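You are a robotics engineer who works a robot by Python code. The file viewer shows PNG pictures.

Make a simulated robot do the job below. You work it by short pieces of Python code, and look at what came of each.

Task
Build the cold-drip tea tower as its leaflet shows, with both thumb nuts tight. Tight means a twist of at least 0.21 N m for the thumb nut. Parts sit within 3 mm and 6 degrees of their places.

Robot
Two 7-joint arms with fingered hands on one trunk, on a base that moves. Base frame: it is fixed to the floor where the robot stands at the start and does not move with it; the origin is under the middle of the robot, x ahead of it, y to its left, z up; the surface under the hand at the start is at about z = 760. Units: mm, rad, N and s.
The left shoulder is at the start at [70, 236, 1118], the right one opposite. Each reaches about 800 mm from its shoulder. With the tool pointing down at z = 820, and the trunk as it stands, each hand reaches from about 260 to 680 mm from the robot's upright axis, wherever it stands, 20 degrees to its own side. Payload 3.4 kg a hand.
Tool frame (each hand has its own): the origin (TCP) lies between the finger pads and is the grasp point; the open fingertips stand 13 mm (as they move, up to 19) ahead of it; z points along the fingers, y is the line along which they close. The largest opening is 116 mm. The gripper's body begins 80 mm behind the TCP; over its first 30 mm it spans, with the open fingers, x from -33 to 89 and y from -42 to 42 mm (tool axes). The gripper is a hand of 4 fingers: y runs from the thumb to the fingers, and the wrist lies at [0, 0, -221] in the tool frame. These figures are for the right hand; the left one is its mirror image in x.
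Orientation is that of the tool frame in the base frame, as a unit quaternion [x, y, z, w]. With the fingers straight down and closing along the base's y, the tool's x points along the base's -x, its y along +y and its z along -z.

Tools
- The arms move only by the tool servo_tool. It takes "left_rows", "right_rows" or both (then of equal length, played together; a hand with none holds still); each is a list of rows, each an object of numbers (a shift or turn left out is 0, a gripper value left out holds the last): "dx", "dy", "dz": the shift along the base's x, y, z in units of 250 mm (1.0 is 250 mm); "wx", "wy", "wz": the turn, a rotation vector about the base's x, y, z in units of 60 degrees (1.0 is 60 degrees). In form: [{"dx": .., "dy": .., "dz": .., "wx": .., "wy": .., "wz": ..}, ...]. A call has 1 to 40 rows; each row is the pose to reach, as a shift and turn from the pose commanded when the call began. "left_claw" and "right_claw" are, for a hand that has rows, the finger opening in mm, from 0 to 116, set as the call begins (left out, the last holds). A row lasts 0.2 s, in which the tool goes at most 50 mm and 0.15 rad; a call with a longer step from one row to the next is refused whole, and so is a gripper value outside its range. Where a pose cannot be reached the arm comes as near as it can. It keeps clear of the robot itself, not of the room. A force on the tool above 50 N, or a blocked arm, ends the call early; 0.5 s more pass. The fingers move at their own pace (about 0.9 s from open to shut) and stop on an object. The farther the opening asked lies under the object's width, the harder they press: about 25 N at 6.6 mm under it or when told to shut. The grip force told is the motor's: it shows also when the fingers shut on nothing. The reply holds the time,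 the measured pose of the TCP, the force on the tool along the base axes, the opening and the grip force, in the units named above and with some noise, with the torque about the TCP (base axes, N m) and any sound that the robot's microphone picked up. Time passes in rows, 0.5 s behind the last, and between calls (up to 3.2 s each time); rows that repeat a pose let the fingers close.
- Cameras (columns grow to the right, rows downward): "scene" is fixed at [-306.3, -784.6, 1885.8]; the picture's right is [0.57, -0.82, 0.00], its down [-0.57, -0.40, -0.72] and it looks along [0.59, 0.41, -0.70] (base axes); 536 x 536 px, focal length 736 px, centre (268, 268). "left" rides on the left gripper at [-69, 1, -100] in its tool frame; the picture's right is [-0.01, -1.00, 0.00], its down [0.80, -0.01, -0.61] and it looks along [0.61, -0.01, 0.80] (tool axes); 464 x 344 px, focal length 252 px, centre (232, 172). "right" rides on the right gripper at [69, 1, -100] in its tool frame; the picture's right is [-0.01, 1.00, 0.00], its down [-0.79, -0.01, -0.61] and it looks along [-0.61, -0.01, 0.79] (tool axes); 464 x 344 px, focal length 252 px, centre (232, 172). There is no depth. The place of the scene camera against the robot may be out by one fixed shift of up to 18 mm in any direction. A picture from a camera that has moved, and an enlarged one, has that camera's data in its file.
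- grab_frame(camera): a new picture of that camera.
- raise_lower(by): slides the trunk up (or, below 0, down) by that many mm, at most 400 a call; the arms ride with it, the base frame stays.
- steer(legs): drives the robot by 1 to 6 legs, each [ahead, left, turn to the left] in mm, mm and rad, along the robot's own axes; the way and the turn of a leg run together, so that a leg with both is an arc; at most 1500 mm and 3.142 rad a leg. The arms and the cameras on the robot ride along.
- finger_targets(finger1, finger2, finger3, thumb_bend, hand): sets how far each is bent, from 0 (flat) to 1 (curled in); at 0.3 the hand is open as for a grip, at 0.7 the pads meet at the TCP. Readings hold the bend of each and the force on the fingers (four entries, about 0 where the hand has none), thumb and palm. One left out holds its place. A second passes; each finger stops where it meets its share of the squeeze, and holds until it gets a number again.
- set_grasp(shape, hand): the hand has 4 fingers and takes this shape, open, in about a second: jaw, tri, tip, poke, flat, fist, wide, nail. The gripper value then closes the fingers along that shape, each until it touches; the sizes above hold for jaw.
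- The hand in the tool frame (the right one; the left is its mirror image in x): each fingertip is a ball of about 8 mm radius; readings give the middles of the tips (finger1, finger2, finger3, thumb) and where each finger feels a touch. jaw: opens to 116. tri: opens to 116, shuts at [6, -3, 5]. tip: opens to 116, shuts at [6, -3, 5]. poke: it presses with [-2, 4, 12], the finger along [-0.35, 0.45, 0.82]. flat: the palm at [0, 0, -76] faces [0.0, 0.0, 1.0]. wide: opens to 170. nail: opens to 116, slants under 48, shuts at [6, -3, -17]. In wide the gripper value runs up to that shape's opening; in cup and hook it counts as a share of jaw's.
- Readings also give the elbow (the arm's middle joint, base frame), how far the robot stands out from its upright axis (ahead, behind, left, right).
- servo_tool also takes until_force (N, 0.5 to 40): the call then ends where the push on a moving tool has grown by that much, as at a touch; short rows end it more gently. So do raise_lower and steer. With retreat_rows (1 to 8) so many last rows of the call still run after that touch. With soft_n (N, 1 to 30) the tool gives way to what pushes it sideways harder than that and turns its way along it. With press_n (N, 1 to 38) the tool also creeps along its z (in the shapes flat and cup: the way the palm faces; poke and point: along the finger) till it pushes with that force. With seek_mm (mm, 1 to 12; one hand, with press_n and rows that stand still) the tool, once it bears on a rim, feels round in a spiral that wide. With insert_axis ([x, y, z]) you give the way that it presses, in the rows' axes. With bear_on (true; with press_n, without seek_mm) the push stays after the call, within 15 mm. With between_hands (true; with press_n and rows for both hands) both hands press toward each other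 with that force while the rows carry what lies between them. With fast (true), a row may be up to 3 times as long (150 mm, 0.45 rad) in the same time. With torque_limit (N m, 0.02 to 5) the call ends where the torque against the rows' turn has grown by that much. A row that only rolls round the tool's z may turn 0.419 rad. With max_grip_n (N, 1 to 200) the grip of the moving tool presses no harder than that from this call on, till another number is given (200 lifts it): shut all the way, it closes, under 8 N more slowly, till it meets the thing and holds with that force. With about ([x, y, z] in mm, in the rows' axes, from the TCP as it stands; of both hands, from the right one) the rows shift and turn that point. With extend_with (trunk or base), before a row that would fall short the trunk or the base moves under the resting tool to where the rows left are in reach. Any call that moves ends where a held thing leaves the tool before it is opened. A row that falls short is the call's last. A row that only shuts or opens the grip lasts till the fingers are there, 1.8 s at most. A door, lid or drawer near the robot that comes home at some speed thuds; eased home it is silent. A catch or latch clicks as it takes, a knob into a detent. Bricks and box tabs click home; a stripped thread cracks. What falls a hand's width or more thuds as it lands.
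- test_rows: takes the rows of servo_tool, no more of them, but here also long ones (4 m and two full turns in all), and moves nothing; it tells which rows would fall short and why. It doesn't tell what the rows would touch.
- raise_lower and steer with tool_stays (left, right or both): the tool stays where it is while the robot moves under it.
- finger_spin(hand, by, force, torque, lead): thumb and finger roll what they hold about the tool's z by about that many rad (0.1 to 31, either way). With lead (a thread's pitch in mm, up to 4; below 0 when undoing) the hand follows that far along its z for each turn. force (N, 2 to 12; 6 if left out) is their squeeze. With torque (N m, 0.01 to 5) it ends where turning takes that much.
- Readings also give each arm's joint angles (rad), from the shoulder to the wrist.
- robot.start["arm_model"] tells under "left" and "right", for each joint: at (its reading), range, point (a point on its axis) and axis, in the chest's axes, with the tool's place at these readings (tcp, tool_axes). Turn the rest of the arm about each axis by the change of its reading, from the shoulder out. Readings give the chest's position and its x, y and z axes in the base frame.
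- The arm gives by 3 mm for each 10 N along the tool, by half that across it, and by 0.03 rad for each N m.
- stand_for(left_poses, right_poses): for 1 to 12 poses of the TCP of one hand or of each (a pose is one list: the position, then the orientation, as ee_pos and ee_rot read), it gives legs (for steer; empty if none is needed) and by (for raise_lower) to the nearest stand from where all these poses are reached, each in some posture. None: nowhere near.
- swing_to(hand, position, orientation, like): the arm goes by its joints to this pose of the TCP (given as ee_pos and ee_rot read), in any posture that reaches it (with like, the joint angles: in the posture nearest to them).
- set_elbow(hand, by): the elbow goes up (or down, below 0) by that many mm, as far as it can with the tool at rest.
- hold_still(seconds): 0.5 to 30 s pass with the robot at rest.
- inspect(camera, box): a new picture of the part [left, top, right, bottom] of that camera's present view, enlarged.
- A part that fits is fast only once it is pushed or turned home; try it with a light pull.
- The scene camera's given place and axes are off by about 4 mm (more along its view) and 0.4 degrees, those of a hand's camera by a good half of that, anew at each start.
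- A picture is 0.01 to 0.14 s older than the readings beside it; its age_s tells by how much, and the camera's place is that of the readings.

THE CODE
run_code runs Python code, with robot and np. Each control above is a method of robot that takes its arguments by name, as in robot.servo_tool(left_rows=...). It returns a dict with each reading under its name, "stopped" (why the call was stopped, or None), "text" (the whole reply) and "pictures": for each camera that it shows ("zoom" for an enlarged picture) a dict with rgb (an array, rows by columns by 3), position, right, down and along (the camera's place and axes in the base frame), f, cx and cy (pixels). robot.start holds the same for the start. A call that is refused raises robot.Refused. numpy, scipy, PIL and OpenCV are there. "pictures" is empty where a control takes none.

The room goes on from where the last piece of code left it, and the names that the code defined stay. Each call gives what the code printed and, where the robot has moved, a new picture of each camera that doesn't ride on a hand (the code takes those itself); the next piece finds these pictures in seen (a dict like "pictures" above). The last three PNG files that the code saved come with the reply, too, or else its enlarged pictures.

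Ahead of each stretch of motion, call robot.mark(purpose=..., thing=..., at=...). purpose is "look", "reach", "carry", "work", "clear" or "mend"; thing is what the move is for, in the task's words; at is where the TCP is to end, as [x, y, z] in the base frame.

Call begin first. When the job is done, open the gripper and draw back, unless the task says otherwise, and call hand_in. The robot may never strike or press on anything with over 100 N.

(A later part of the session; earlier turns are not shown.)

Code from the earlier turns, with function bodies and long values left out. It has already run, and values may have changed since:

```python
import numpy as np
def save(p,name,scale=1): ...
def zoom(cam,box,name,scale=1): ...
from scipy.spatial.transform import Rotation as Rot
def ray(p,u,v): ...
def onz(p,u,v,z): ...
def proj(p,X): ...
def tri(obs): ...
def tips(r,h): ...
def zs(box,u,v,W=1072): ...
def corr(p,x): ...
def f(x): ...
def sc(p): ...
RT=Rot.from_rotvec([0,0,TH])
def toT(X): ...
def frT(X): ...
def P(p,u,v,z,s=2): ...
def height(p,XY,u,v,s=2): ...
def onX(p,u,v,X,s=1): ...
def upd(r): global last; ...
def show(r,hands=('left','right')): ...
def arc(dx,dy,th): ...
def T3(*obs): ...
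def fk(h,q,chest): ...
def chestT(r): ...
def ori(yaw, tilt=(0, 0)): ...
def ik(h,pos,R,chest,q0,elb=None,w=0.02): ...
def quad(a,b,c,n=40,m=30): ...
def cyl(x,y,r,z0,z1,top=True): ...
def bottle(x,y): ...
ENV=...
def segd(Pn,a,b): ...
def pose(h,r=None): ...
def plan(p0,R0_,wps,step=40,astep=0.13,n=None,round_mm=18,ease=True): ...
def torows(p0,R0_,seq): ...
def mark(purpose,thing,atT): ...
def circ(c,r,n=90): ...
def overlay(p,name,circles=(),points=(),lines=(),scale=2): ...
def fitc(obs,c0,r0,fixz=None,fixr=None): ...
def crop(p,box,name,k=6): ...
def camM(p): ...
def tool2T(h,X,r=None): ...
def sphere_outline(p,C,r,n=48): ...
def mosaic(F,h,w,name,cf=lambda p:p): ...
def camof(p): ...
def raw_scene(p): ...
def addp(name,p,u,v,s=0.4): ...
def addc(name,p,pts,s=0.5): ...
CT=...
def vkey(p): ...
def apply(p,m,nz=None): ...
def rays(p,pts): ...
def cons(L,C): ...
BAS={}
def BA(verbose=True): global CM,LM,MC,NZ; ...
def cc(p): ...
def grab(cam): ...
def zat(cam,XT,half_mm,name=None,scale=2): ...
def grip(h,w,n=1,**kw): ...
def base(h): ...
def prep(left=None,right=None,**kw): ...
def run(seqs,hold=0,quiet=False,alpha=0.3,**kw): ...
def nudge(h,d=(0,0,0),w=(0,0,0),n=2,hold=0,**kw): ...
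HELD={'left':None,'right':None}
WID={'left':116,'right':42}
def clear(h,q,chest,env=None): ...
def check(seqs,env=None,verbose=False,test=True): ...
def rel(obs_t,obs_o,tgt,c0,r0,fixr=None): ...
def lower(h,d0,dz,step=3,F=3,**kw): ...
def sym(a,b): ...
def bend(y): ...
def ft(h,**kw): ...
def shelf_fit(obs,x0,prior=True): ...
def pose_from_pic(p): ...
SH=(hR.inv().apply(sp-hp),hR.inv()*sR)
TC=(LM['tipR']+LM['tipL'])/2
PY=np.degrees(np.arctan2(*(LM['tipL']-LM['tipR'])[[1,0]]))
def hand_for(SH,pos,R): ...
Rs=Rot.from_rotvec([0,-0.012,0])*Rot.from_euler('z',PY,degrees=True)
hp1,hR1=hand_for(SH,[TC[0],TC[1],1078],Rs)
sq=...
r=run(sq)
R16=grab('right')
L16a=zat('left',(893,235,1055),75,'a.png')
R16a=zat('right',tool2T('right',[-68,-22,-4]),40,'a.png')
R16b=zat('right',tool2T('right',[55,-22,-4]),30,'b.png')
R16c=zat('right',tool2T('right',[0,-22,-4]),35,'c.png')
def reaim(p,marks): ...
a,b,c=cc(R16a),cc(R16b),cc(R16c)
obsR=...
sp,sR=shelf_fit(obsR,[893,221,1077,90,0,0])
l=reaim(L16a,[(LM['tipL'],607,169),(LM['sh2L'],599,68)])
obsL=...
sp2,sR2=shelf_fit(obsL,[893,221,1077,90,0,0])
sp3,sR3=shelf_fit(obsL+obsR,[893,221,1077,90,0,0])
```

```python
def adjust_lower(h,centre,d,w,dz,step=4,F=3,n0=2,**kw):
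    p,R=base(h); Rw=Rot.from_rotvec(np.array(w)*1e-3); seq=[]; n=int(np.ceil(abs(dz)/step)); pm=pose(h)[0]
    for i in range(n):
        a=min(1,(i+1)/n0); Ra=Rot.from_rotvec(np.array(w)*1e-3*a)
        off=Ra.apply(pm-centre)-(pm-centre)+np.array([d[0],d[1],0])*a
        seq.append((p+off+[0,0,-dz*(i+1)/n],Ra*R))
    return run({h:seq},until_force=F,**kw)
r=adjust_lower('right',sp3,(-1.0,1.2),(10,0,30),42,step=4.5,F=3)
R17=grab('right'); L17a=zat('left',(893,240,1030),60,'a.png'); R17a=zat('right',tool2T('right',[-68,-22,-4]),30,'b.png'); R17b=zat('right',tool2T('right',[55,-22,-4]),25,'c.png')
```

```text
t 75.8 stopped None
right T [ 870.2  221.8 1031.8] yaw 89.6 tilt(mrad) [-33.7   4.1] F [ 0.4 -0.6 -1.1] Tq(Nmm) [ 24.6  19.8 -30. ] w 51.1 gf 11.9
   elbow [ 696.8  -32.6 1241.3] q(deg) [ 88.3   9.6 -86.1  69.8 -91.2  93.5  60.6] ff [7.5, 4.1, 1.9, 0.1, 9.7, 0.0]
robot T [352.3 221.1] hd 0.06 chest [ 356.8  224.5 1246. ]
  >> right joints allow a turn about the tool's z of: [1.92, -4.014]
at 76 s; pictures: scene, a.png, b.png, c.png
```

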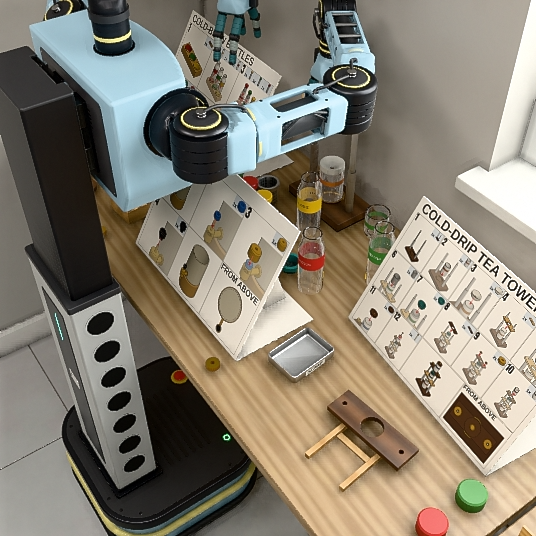

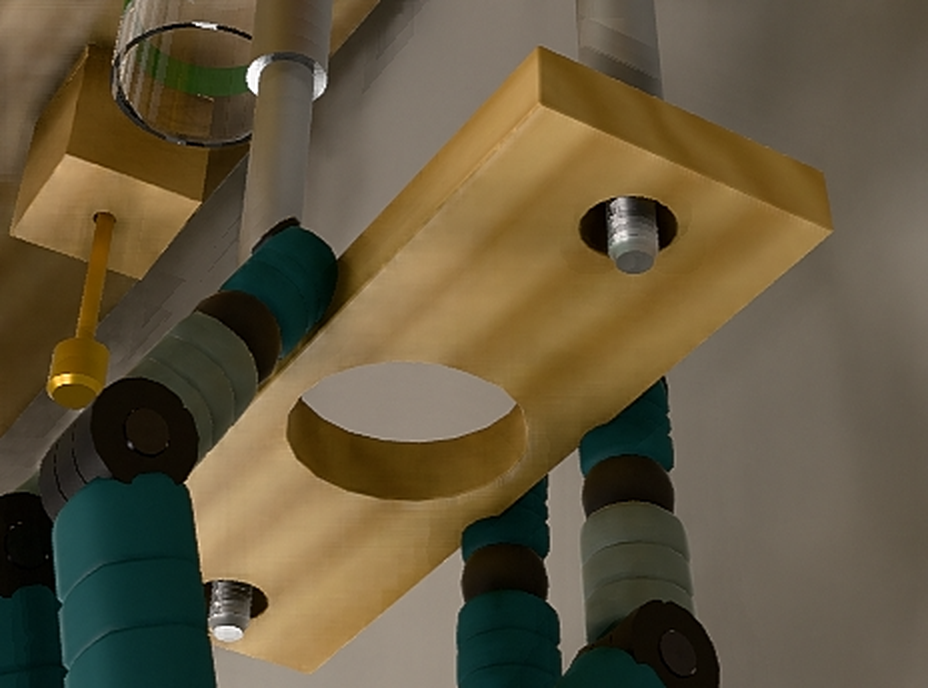

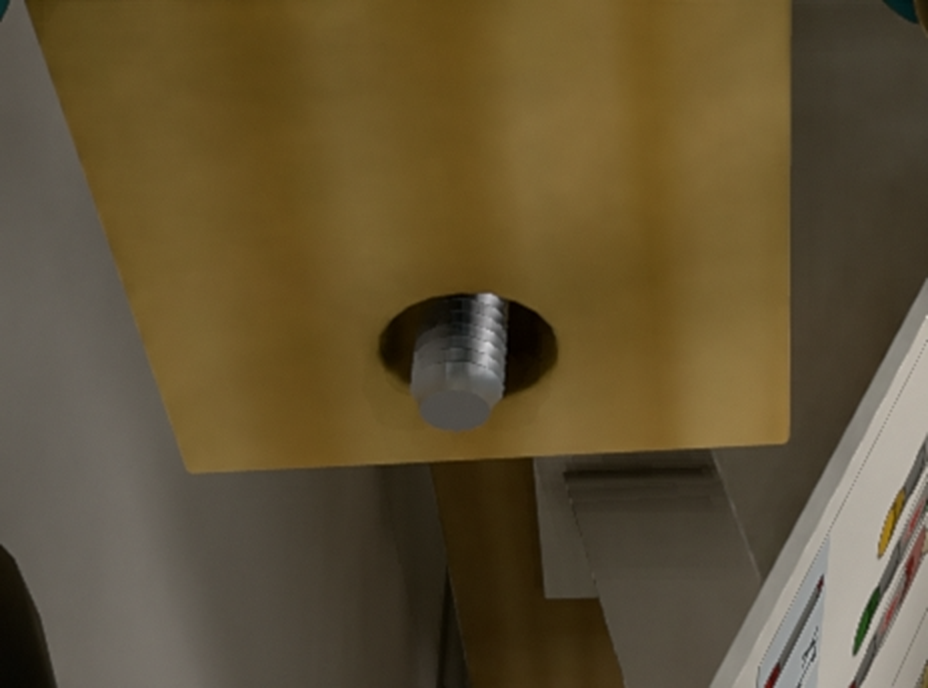

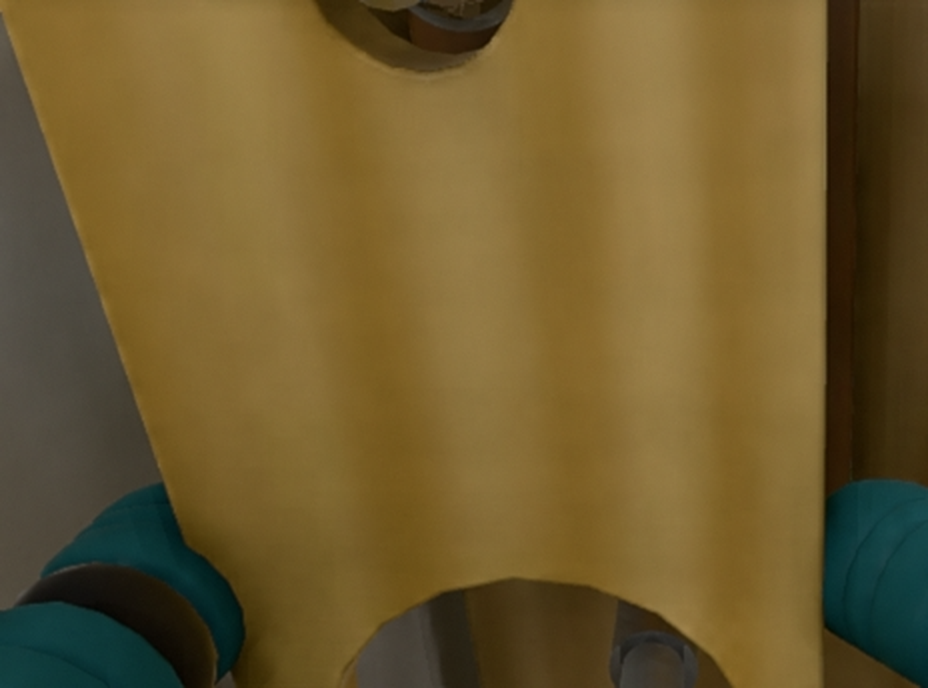

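```python
a=reaim(R17a,[(LM['tipL'],455,411)]); b=dict(cc(R17b)); b['position']=a['position']
l=reaim(L17a,[(LM['tipL'],633,262),(LM['tipR'],229,633)])
obsR=[('p',a,(189,473),(84.4,-27.9)),('p',a,(789,442),(84.4,27.9)),('c',a,[(378,346),(465,293),(558,346),(525,388),(405,385)],(68,7.58)),
     ('e',b,[(4,0),(160,470)],-27.9),('e',b,[(829,0),(826,470)],27.9),('c',b,[(430,72),(315,0),(516,5),(360,50)],(-68,7.58)),('c',b,[(520,578),(410,608),(630,598)],(0,21.3))]
obsL=[('p',l,(540,105),(84.4,27.9)),('p',l,(834,231),(84.4,-27.9)),('p',l,(629,227),(68,0)),('c',l,[(287,430),(402,361),(528,435),(410,499)],(0,21.3)),('c',l,[(269,602),(232,580),(255,618)],(-68,7.58)),('p',l,(310,674),(-84.4,-27.9))]
for o in (obsR,obsL,obsR+obsL):
    p_,R_=shelf_fit(o,[893,221,1035,90,0,0]); print((p_+R_.apply([68,0,0])-LM['tipL']).round(1),(p_+R_.apply([-68,0,0])-LM['tipR']).round(1))
print(T3((cc(R17a),468,346),(cc(L17a),629,227)),T3((cc(R17a),455,411),(cc(L17a),633,262)))
```

```text
reaim [[-0.8, -0.2, -0.6]]
reaim [[-0.3, 0.2, -0.5], [-0.3, 0.3, -0.8]]
shelf [892.41, 221.85, 1033.99, 90.47, 7.18, -6.82] rms 0.17 max 0.35
[-0.7  1.2 -6.9] [-0.6  0.9 -7.9]
shelf [892.48, 220.84, 1035.05, 90.23, -5.16, -0.85] rms 0.20 max 0.46
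[-0.3  0.2 -6.7] [-0.8 -0.1 -6. ]
shelf [892.21, 221.21, 1035.28, 90.33, -3.71, -3.7] rms 0.29 max 0.73
[-0.7  0.6 -6.4] [-1.   0.3 -5.8]
(array([ 892.5,  288.6, 1035.6]), array([0.2, 0.2])) (array([ 893. ,  288.4, 1042. ]), array([0.3, 0.3]))
at 76 s; pictures: none, as the robot has not moved
```

```python
r=adjust_lower('right',p_,(0.7,-0.4),(0,0,0),80,step=4.5,F=3,n0=1)
R18=grab('right'); save(R18,'r.png',2); L18a=zat('left',(893,230,980),85,'a.png'); S18=zat('scene',(880,170,1000),80,'b.png')
```

```text
t 79.9 stopped None
right T [870.2 220.8 952.7] yaw 89.6 tilt(mrad) [-32.1   2.9] F [ 0.1  0.5 -0.6] Tq(Nmm) [ 12.9  -5.9 -20. ] w 51.1 gf 12.1
   elbow [ 696.5  -27.  1206.3] q(deg) [ 81.3   8.9 -90.4  67.6 -95.7  85.8  59.4] ff [7.7, 4.1, 2.2, 0.0, 9.6, 0.0]
robot T [352.4 221. ] hd 0.06 chest [ 356.8  224.5 1246. ]
  >> right joints allow a turn about the tool's z of: [1.92, -4.014]
at 80 s; pictures: scene, r.png, a.png, b.png
```

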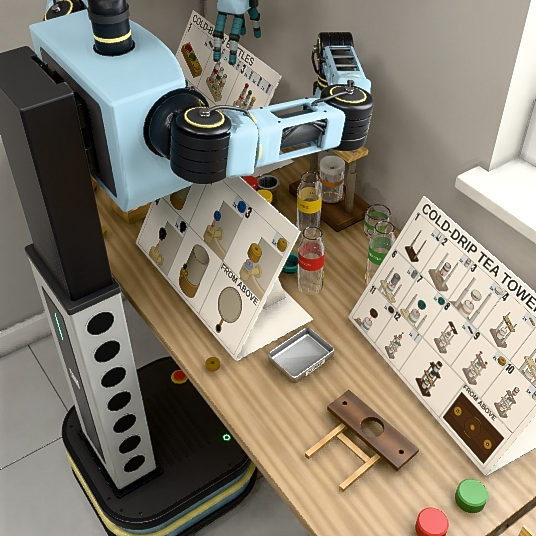

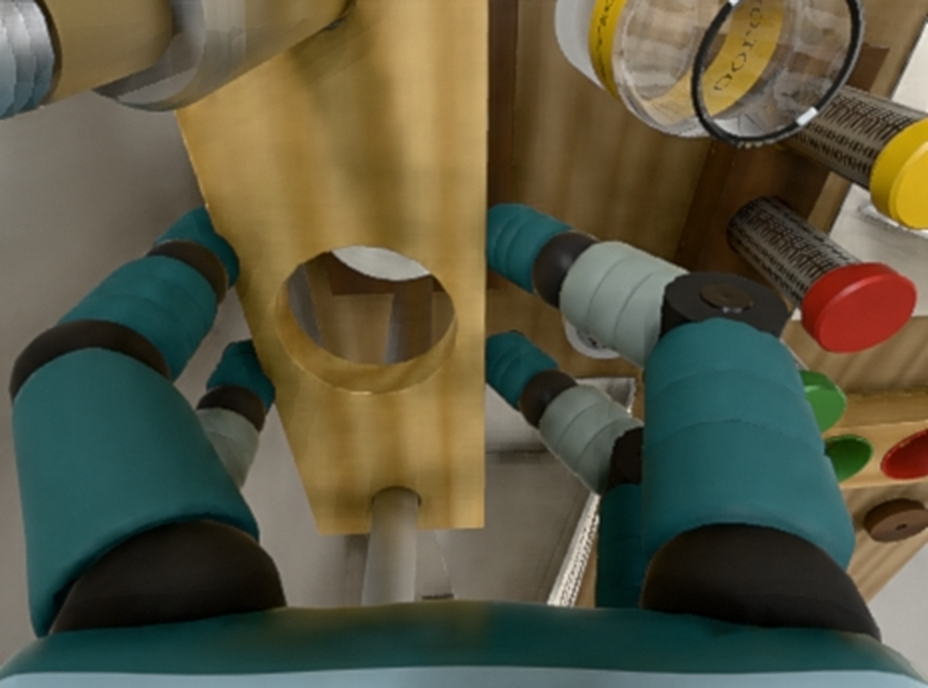

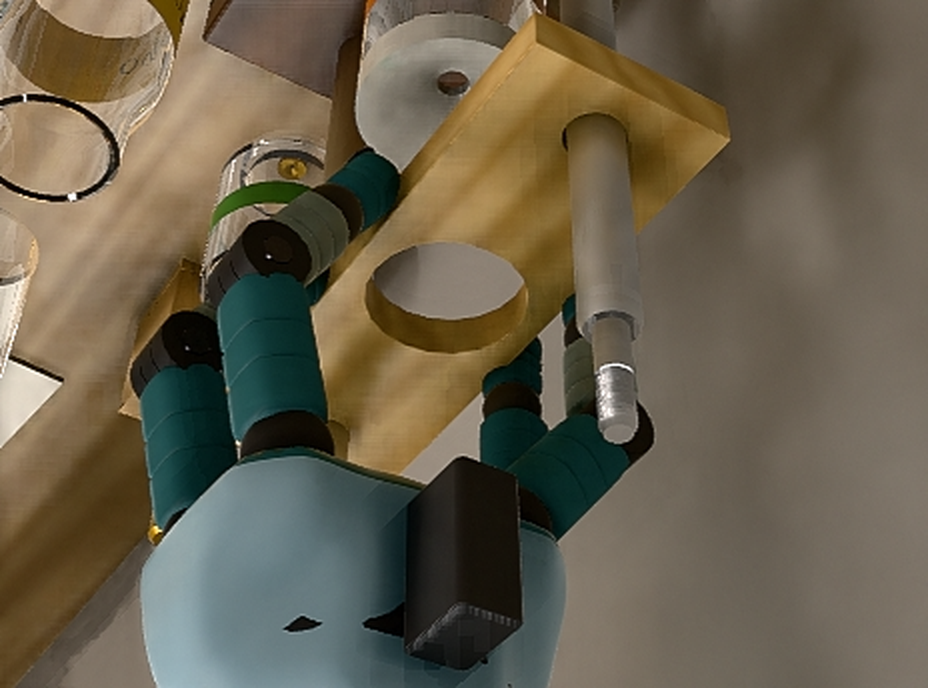

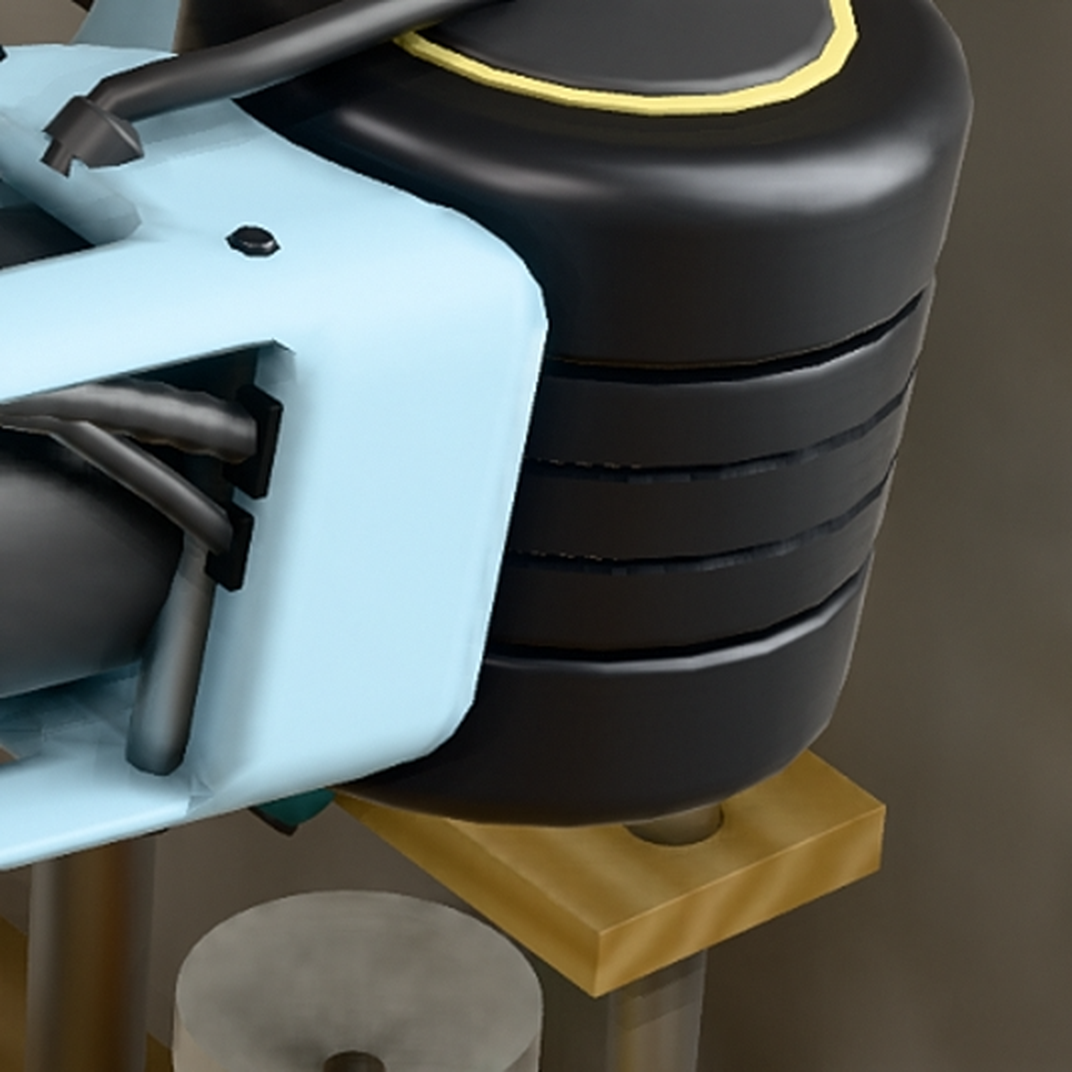

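```python
r=adjust_lower('right',p_,(0.3,0),(0,0,0),51,step=3.4,F=3,n0=1)
R19=grab('right'); L19a=zat('left',(893,230,920),85,'a.png'); S19=zat('scene',(885,190,910),80,'b.png')
```

```text
t 83.4 stopped stopped in row 15 (right hand): the force on the tool changed by as much as was asked; the commanded pose now lies on the row's line, as far along as the tool got
right T [870.7 220.2 908.7] yaw 89.6 tilt(mrad) [-32.1   2.9] F [-0.5  0.8  0.7] Tq(Nmm) [-10.5  28.1  30. ] w 51.2 gf 12.1
   elbow [ 694.3  -19.1 1188. ] q(deg) [ 77.3   7.5 -92.7  64.1 -97.9  81.4  57.9] ff [7.7, 4.3, 2.3, 0.0, 9.9, 0.1]
robot T [352.3 221.1] hd 0.06 chest [ 356.9  224.7 1245.9]
  >> right joints allow a turn about the tool's z of: [1.92, -4.014]
  >> stopped in row 15 (right hand): the force on the tool changed by as much as was asked; the commanded pose now lies on the row's line, as far along as the tool got
at 83 s; pictures: scene, a.png, b.png
```

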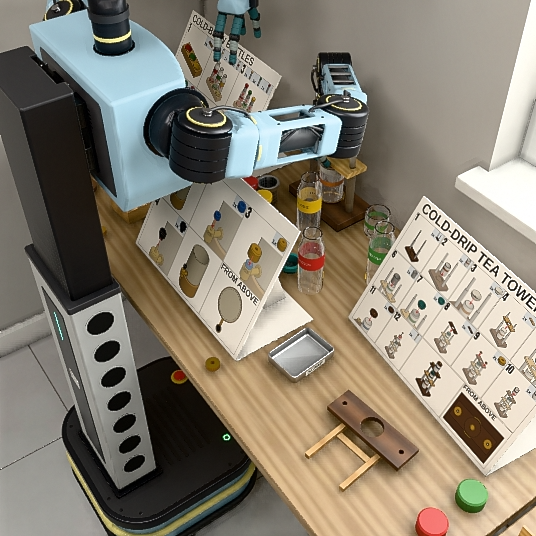

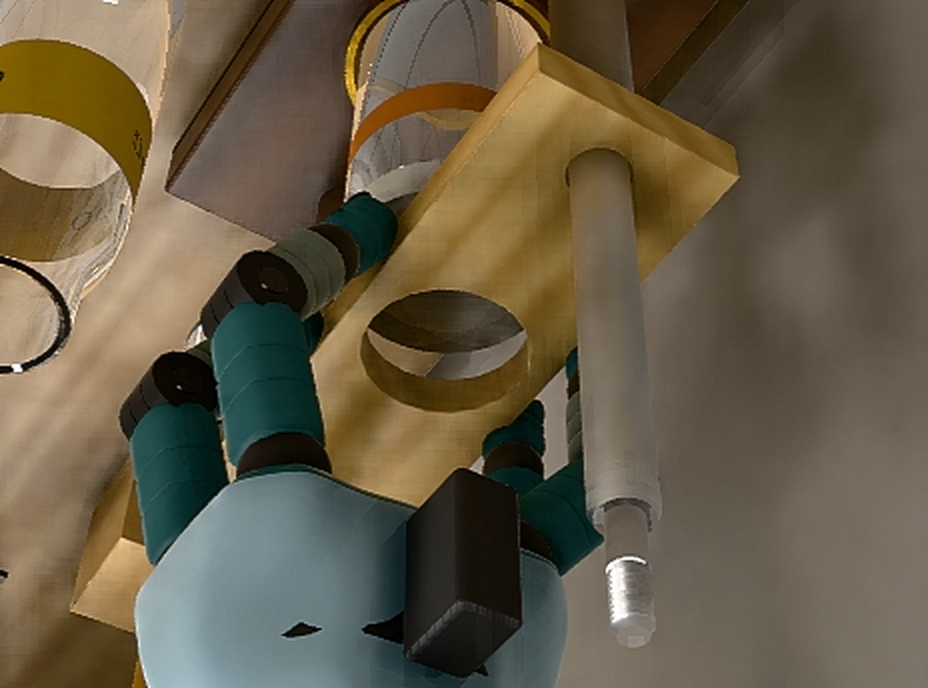

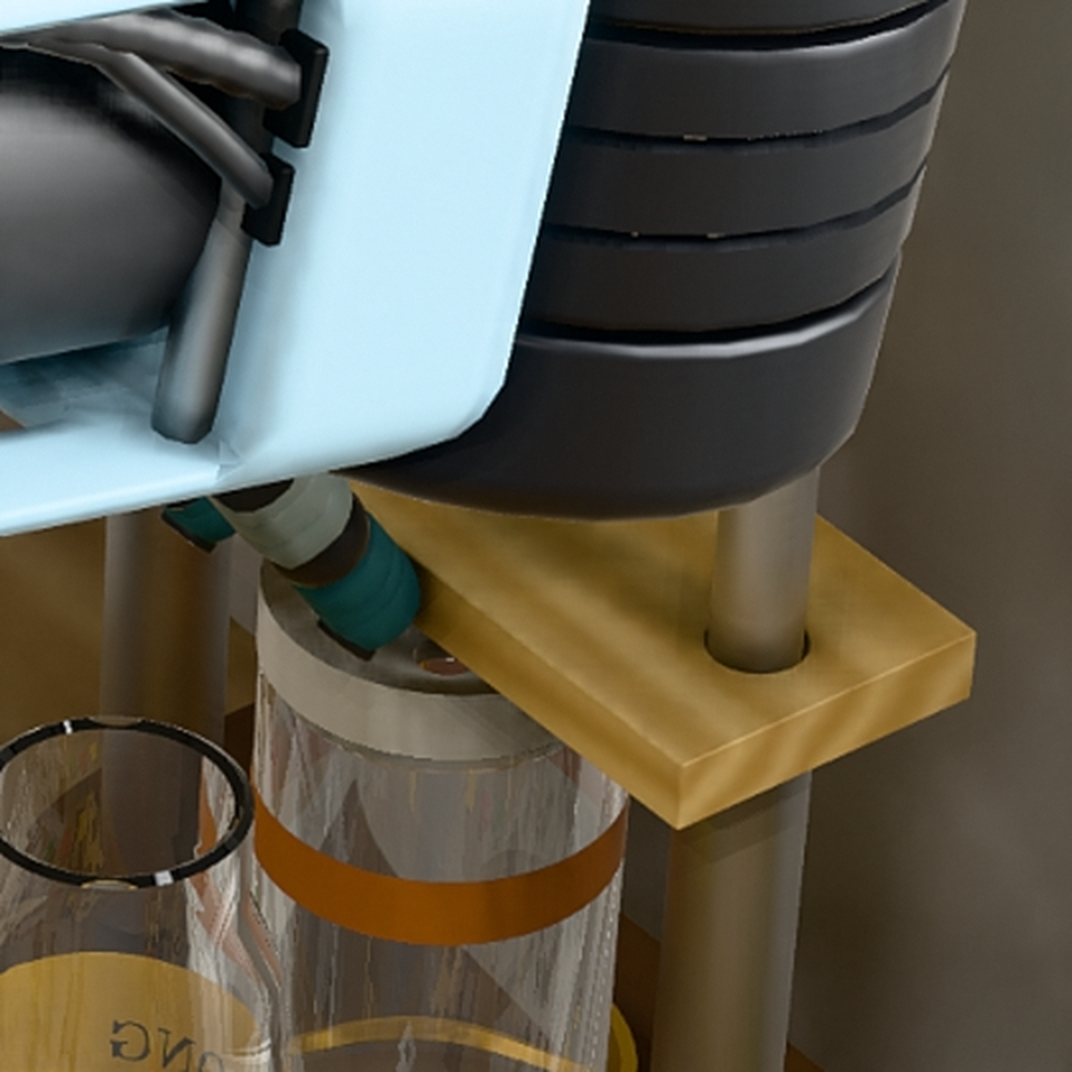

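```python
p,R=base('right')
mark('clear','light wooden shelf',(p[0]-3,p[1],1080))
r=ft('right',finger1=0.62,finger2=0.61,finger3=0.29,thumb_bend=0.29)
HELD['right']=None; WID['right']=66
r=run(prep(right=[(p+[-3,0,15],None),((p[0]-4,p[1],1080),None)],step=38,round_mm=5))
R20=grab('right'); save(R20,'r.png',2); L20a=zat('left',(893,225,915),75,'a.png'); R20a=zat('right',(893,221,912),45,'b.png'); R20b=zat('right',LM['tipL'],18)
```

```text
t 84.8 stopped None
right T [870.6 220.  908.8] yaw 89.6 tilt(mrad) [-32.1   2.9] F [-0.1 -0.6  0.3] Tq(Nmm) [-3.5  9.4 10. ] w 71.7 gf 0.1
   elbow [ 694.3  -19.1 1188. ] q(deg) [ 77.3   7.5 -92.7  64.1 -97.9  81.4  57.9] ff [0.0, 0.0, 0.1, 0.1, 0.0, 0.1]
robot T [352.2 221. ] hd 0.06 chest [ 356.7  224.5 1246. ]
   tips [[18.8, 18.6, 3.9], [-18.6, 20.9, 5.4], [-19.8, -67.7, 3.2], [19.1, -67.9, 3.7]] [0.62, 0.61, 0.28, 0.3]
t 86.8 stopped None
right T [ 866.4  220.  1080.3] yaw 89.6 tilt(mrad) [-33.7   4.1] F [-0.1  0.7 -0.2] Tq(Nmm) [11.8 25.7 20. ] w 71.7 gf 0.0
   elbow [ 695.7  -29.4 1262.3] q(deg) [ 92.6   9.7 -83.3  70.1 -88.3  98.2  61.2] ff [0.1, 0.0, 0.1, 0.1, 0.0, 0.0]
robot T [352.3 221.1] hd 0.06 chest [ 356.7  224.5 1246. ]
  >> right joints allow a turn about the tool's z of: [1.92, -4.014]
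at 87 s; pictures: scene, r.png, a.png, b.png
```

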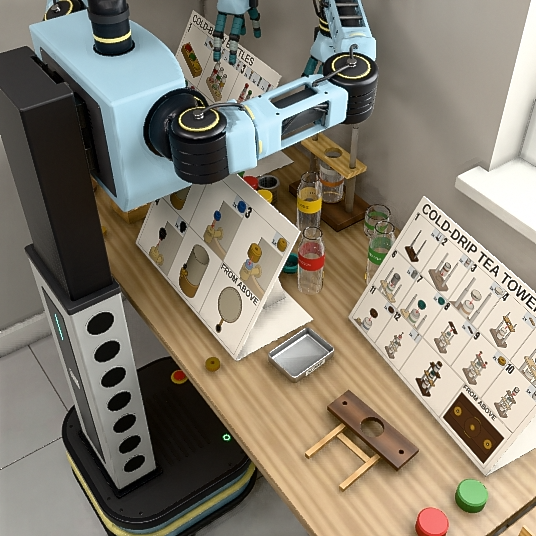

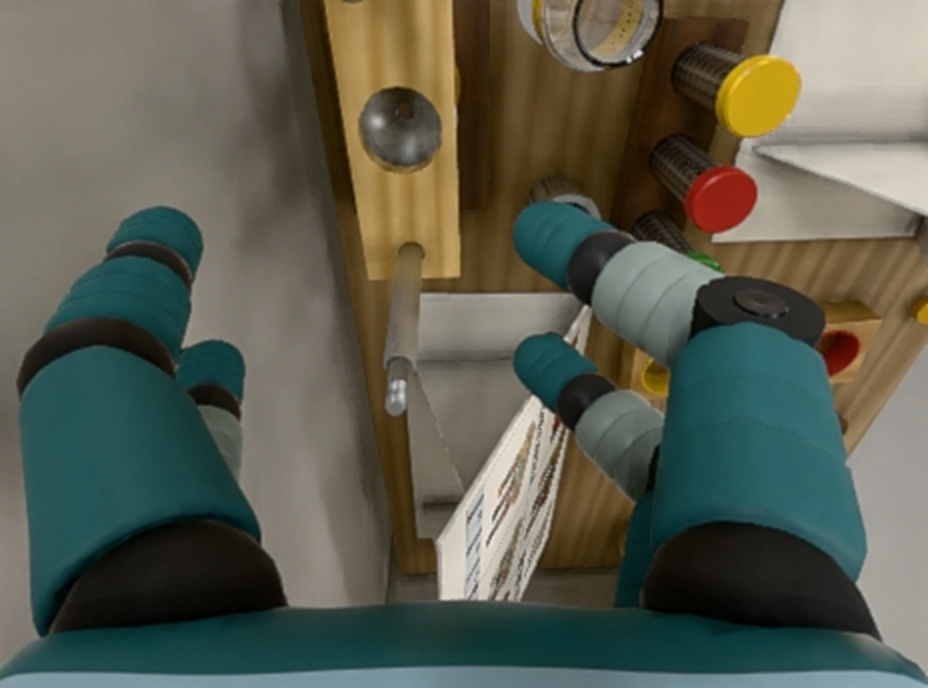

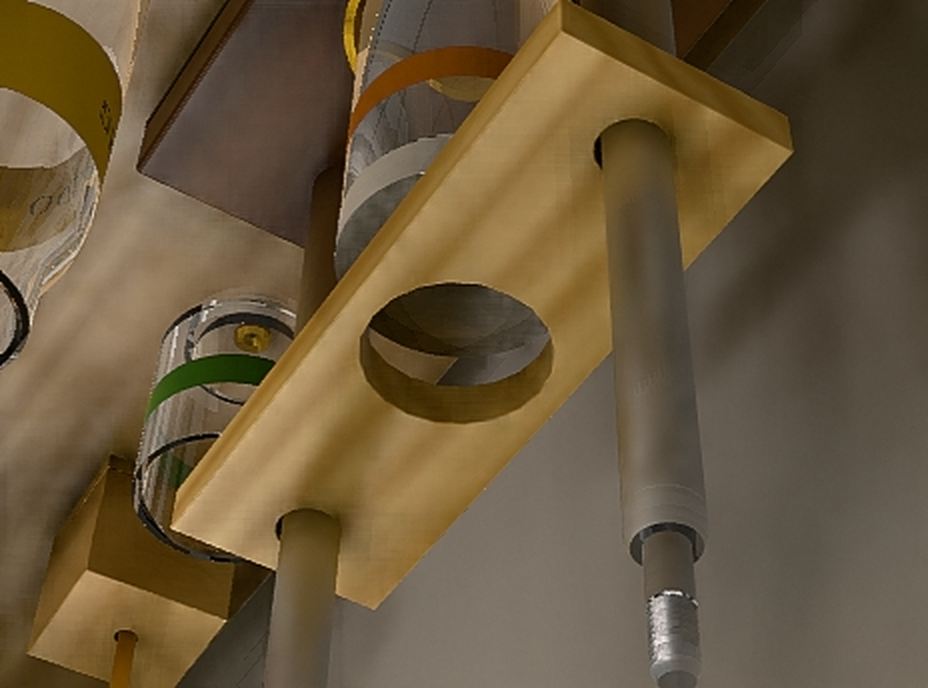

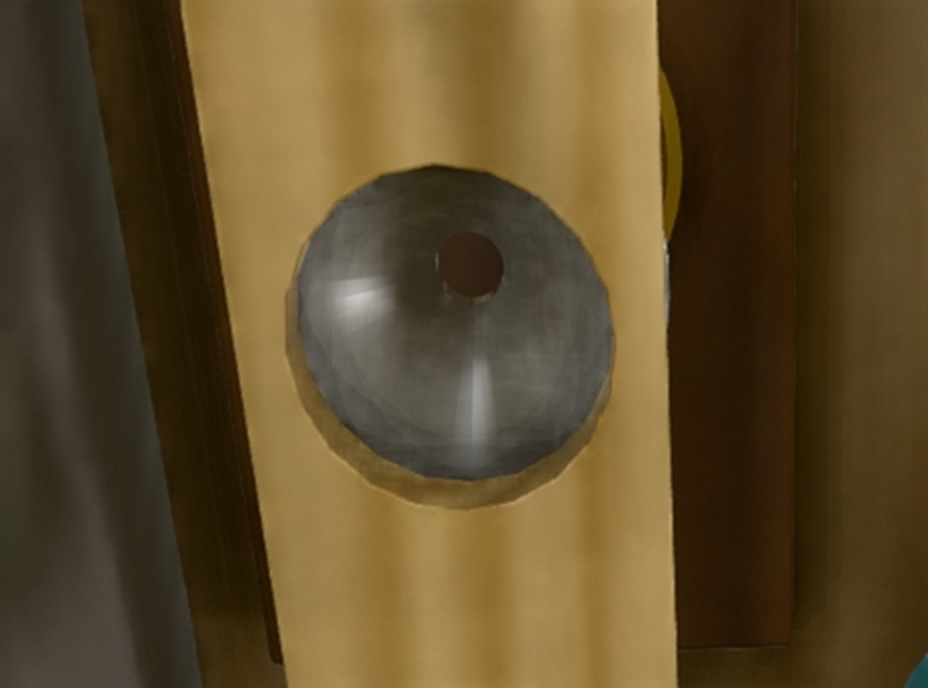

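```python
l=reaim(L20a,[(LM['sh2L'],668,546)]); a=cc(R20a)
hl=[(360,350),(455,282),(553,355),(460,423)]; hr=[(285,320),(437,164),(616,345),(465,510),(335,200),(560,215),(335,455),(575,465)]
obs=[('p',l,(561,33),(84.4,27.9)),('p',l,(794,151),(84.4,-27.9)),('p',l,(170,527),(-84.4,27.9)),('p',l,(376,610),(-84.4,-27.9)),('c',l,hl,(0,21.3)),('c',a,hr,(0,21.3)),('e',a,[(181,0),(288,680)],-27.9),('e',a,[(658,0),(677,680)],27.9)]
lp,lR=shelf_fit(obs,[893,221,912,90,0,0])
ENV['lshelf']=quad((865,136,912),(921,136,912),(865,305,912),12,34); ENV['needle']=np.r_[cyl(918.6,-32,8,810,880),quad((893,-59,811),(943,-59,811),(893,-9,811),10,10)]
WID['right']=62
sq=prep(right=[((880,160,1088),ori(90)),((905,67,1075),None),((905,67,872),None)],step=44,round_mm=14)
check(sq)
mark('reach','green-banded glass',(905,67,825))
r=run(sq,right_claw=62)
print(r['right_shape'],r['right_fingertips'])
R21=grab('right'); save(R21,'r.png',2); R21a=zat('right',(905,67,820),50,'a.png'); S21=zat('scene',(905,67,830),80,'b.png')
```

```text
reaim [[-0.6, 0.1, -0.5]]
shelf [894.04, 219.6, 911.05, 90.1, -12.19, -2.66] rms 1.16 max 1.96
right 11 rows; min clear [((14, 'kn-19-1', 'wall'), 5, np.float64(0.0)), ((14, 'kn-19-1', 'wall'), 7, np.float64(0.0)), ((14, 'kn-19-1', 'wall'), 8, np.float64(0.0))] max err 0.0 end q [  73.   28.  -92.   69. -101.   76.   43.] elbow [ 672. -113. 1172.]
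test: ['every row is in reach']
t 90.2 stopped None
right T [904.7  69.2 871.9] yaw 90.2 tilt(mrad) [-0.5  2.8] F [-0.3 -0.6 -0.7] Tq(Nmm) [-39.9 -36.2 -40. ] w 61.7 gf 0.0
   elbow [ 668.  -111.7 1173.3] q(deg) [  73.    27.7  -91.1   69.4 -101.2   76.2   43.2] ff [0.0, 0.0, 0.1, 0.1, 0.0, 0.1]
robot T [352.3 221.1] hd 0.06 chest [ 356.7  224.2 1247.6]
  >> right joints allow a turn about the tool's z of: [2.269, -3.665]
jaw [[18.8, 39.1, 5.6], [-19.2, 38.9, 4.5], [-19.8, -39.3, 5.0], [19.5, -39.4, 4.8]]
at 90 s; pictures: scene, r.png, a.png, b.png
```

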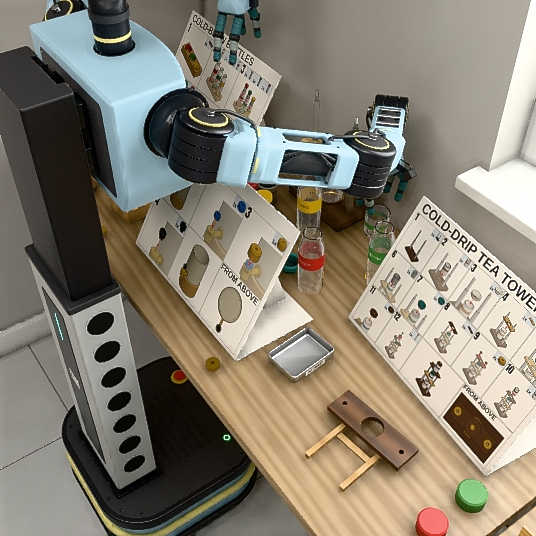

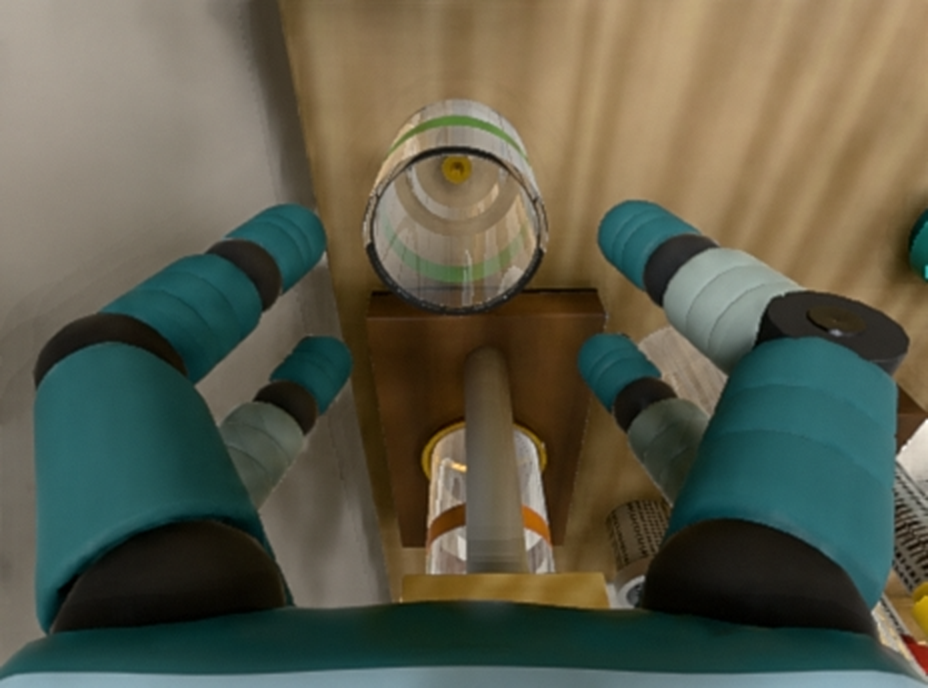

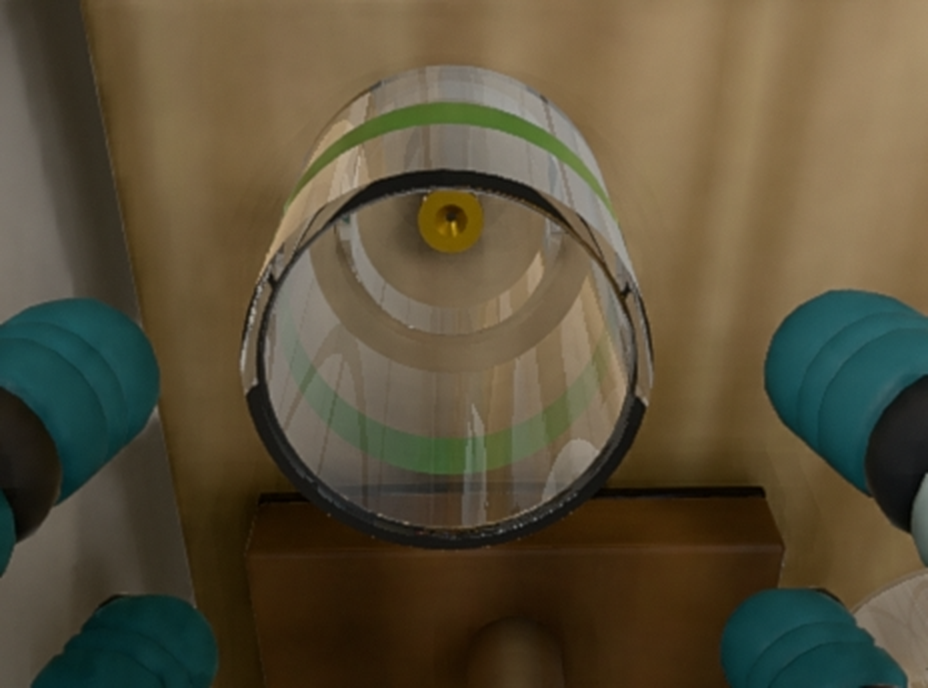

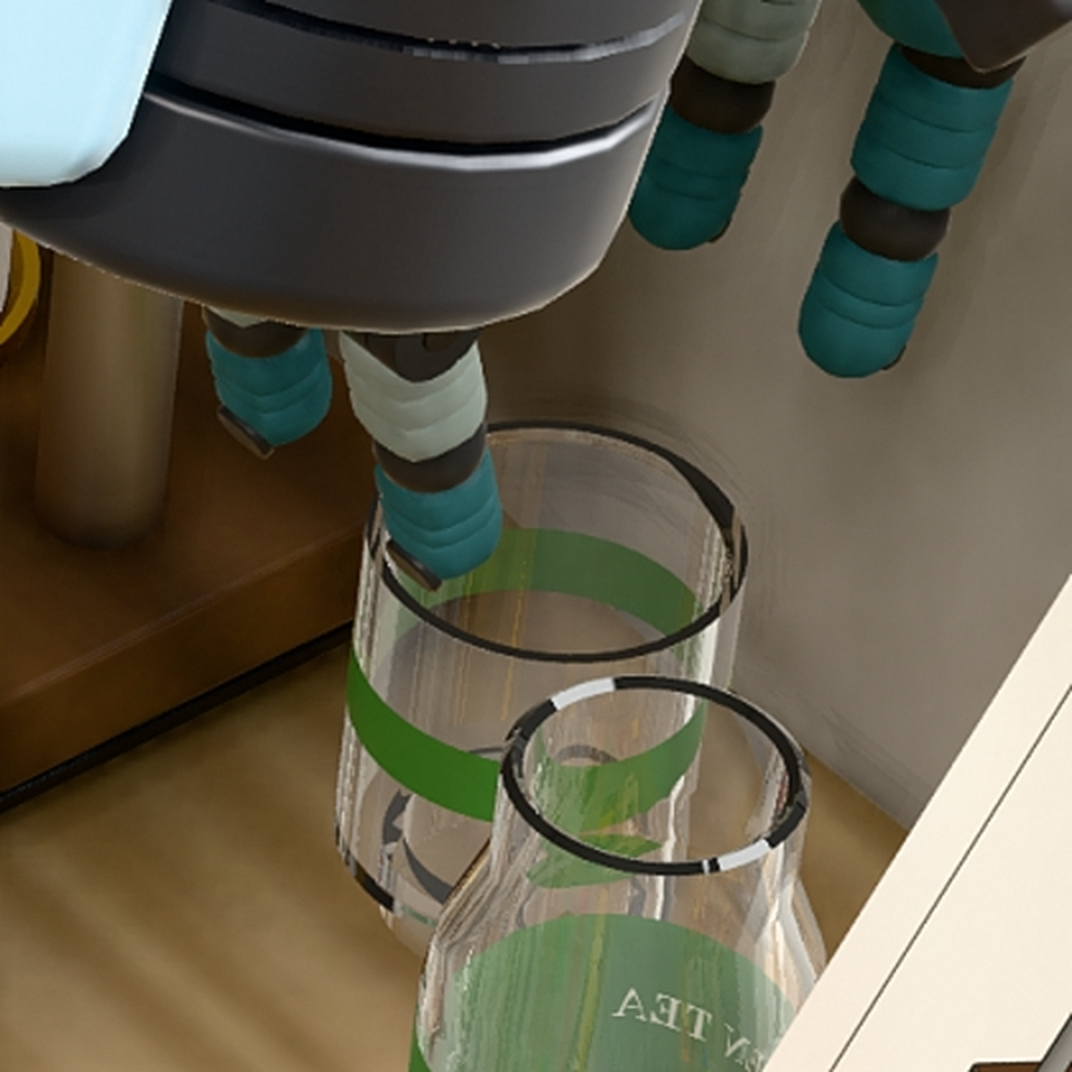

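```python
g21=[(240,375),(445,168),(654,385),(455,549),(290,495),(610,490),(345,195),(545,192)]
gs=[(365,530),(550,420),(748,555),(570,662),(430,622),(700,625),(680,455)]
x=fitc([(cc(R21a),g21)],(905,67,833),27.7,fixr=27.7); x=fitc([(cc(R21a),g21)],(905,67,833),27.7,fixz=833); x=fitc([(cc(R21a),g21),(cc(S21),gs)],(905,67,833),27.7)
print('nozzle',P(cc(R21a),451,220,768))
print(pose_from_pic(R21a)[0],pose('right')[0])
shelf_fit(obs[:5],[893,221,912,90,0,0]); fitc([(a,hr)],(893,221,912),21.3,fixz=912); fitc([(l,hl)],(893,221,912),21.3,fixz=912)
print(pose_from_pic(R20a)[0],pose('right',R20a['rd'])[0])
overlay(cc(R20b),'a.png',points=[LM['tipL'],LM['sh2L']])
print('base corners',P(cc(R21a),246,553,786.5),P(cc(R21a),784,549,786.5))
```

```text
circle [907.87, 65.04, 835.4, 27.7] rms 0.47
circle [907.91, 66.2, 833.0, 28.17] rms 0.48
circle [907.48, 67.34, 831.81, 28.13] rms 0.73
nozzle [908.   65.6 768. ]
[905.5  67.5 871.7] [904.7  69.2 871.9]
shelf [891.5, 220.53, 912.98, 90.29, -3.95, 1.48] rms 0.22 max 0.42
circle [895.28, 220.19, 912.0, 21.56] rms 0.17
circle [891.84, 219.69, 912.0, 21.31] rms 0.10
[ 869.   219.7 1080.8] [ 866.4  220.  1080.3]
base corners [949.7 125.7 786.5] [841.8 125.4 786.5]
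at 90 s; pictures: a.png
```

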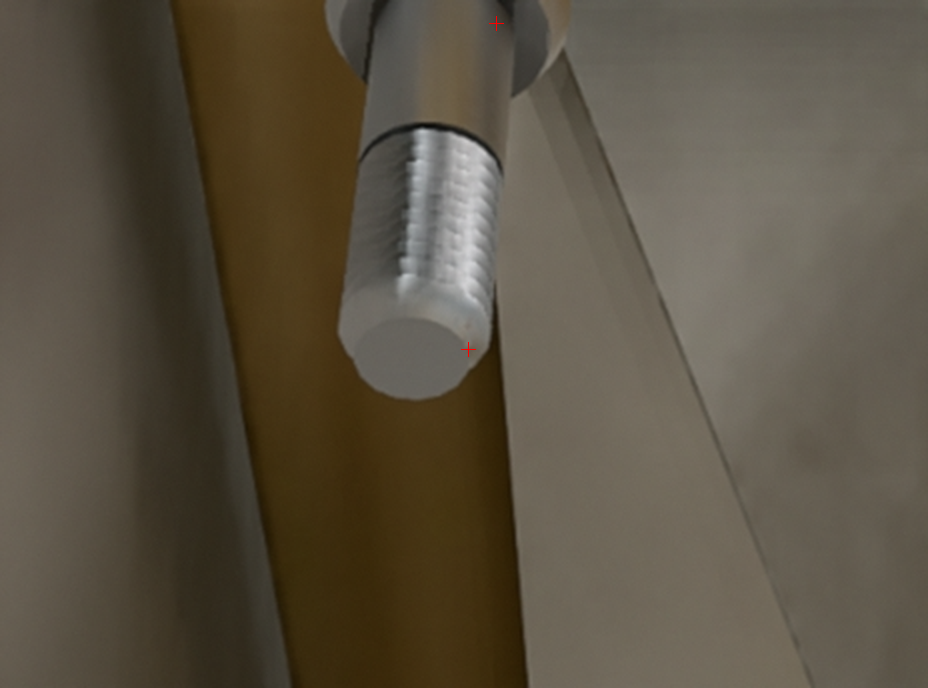

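```python
def cc(p):
    if camof(p)=='scene': return apply(raw_scene(p),MC['scene'])
    if ('v',vkey(p)) in BAS or 'rd' not in p: return apply(p,MC[p['cam']],BAS.get(('v',vkey(p))))
    h=p['cam']; t1,R1_=pose_from_pic(p); t2,R2_=pose(h,p['rd'])
    t=0.35*t1+0.65*t2; R=Rot.from_rotvec(0.5*(R1_*R2_.inv()).as_rotvec())*R2_
    Rb=(RT*R).as_matrix(); q=dict(p); q['position']=frT(t)+Rb@CT[h][0]; q['right'],q['down'],q['along']=(Rb@CT[h][1]).T
    return apply(q,MC[h])
r=run(prep(right=[((906.8,66.8,850),ori(90)),((906.8,66.8,826),None)],step=22))
r=grip('right',0,max_grip_n=12)
R22a=zat('right',(906,67,820),50,'a.png'); S22=zat('scene',(905,67,820),70,'b.png')
```

```text
t 91.8 stopped None
right T [907.   66.7 825.5] yaw 90.2 tilt(mrad) [-1.6  1.1] F [-0.2  0.2 -0.2] Tq(Nmm) [ 10.5 -28.1   0. ] w 61.7 gf 0.1
   elbow [ 670.   -96.1 1151. ] q(deg) [  68.7   23.9  -92.2   61.4 -102.4   71.3   39.9] ff [0.0, 0.0, 0.0, 0.1, 0.0, 0.0]
robot T [352.3 221.1] hd 0.06 chest [ 356.6  224.2 1247.6]
  >> right joints allow a turn about the tool's z of: [2.269, -3.665]
t 93.3 stopped None
right T [906.5  67.  825.3] yaw 90.2 tilt(mrad) [-1.6  1.1] F [-0.6 -0.7  0.4] Tq(Nmm) [12.9 -5.9 30. ] w 39.1 gf 11.4
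   elbow [ 670.   -96.1 1151. ] q(deg) [  68.7   23.8  -92.2   61.4 -102.4   71.2   40. ] ff [11.6, 10.6, 11.2, 0.0, 10.2, 0.1]
robot T [352.3 221.1] hd 0.06 chest [ 356.8  224.1 1247.5]
  >> right joints allow a turn about the tool's z of: [2.269, -3.665]
   tips [[19.4, 27.5, 3.7], [-18.8, 27.9, 4.1], [-19.0, -26.2, 3.5], [18.6, -26.6, 3.9]] [0.57, 0.56, 0.57, 0.57]
at 93 s; pictures: scene, a.png, b.png
```

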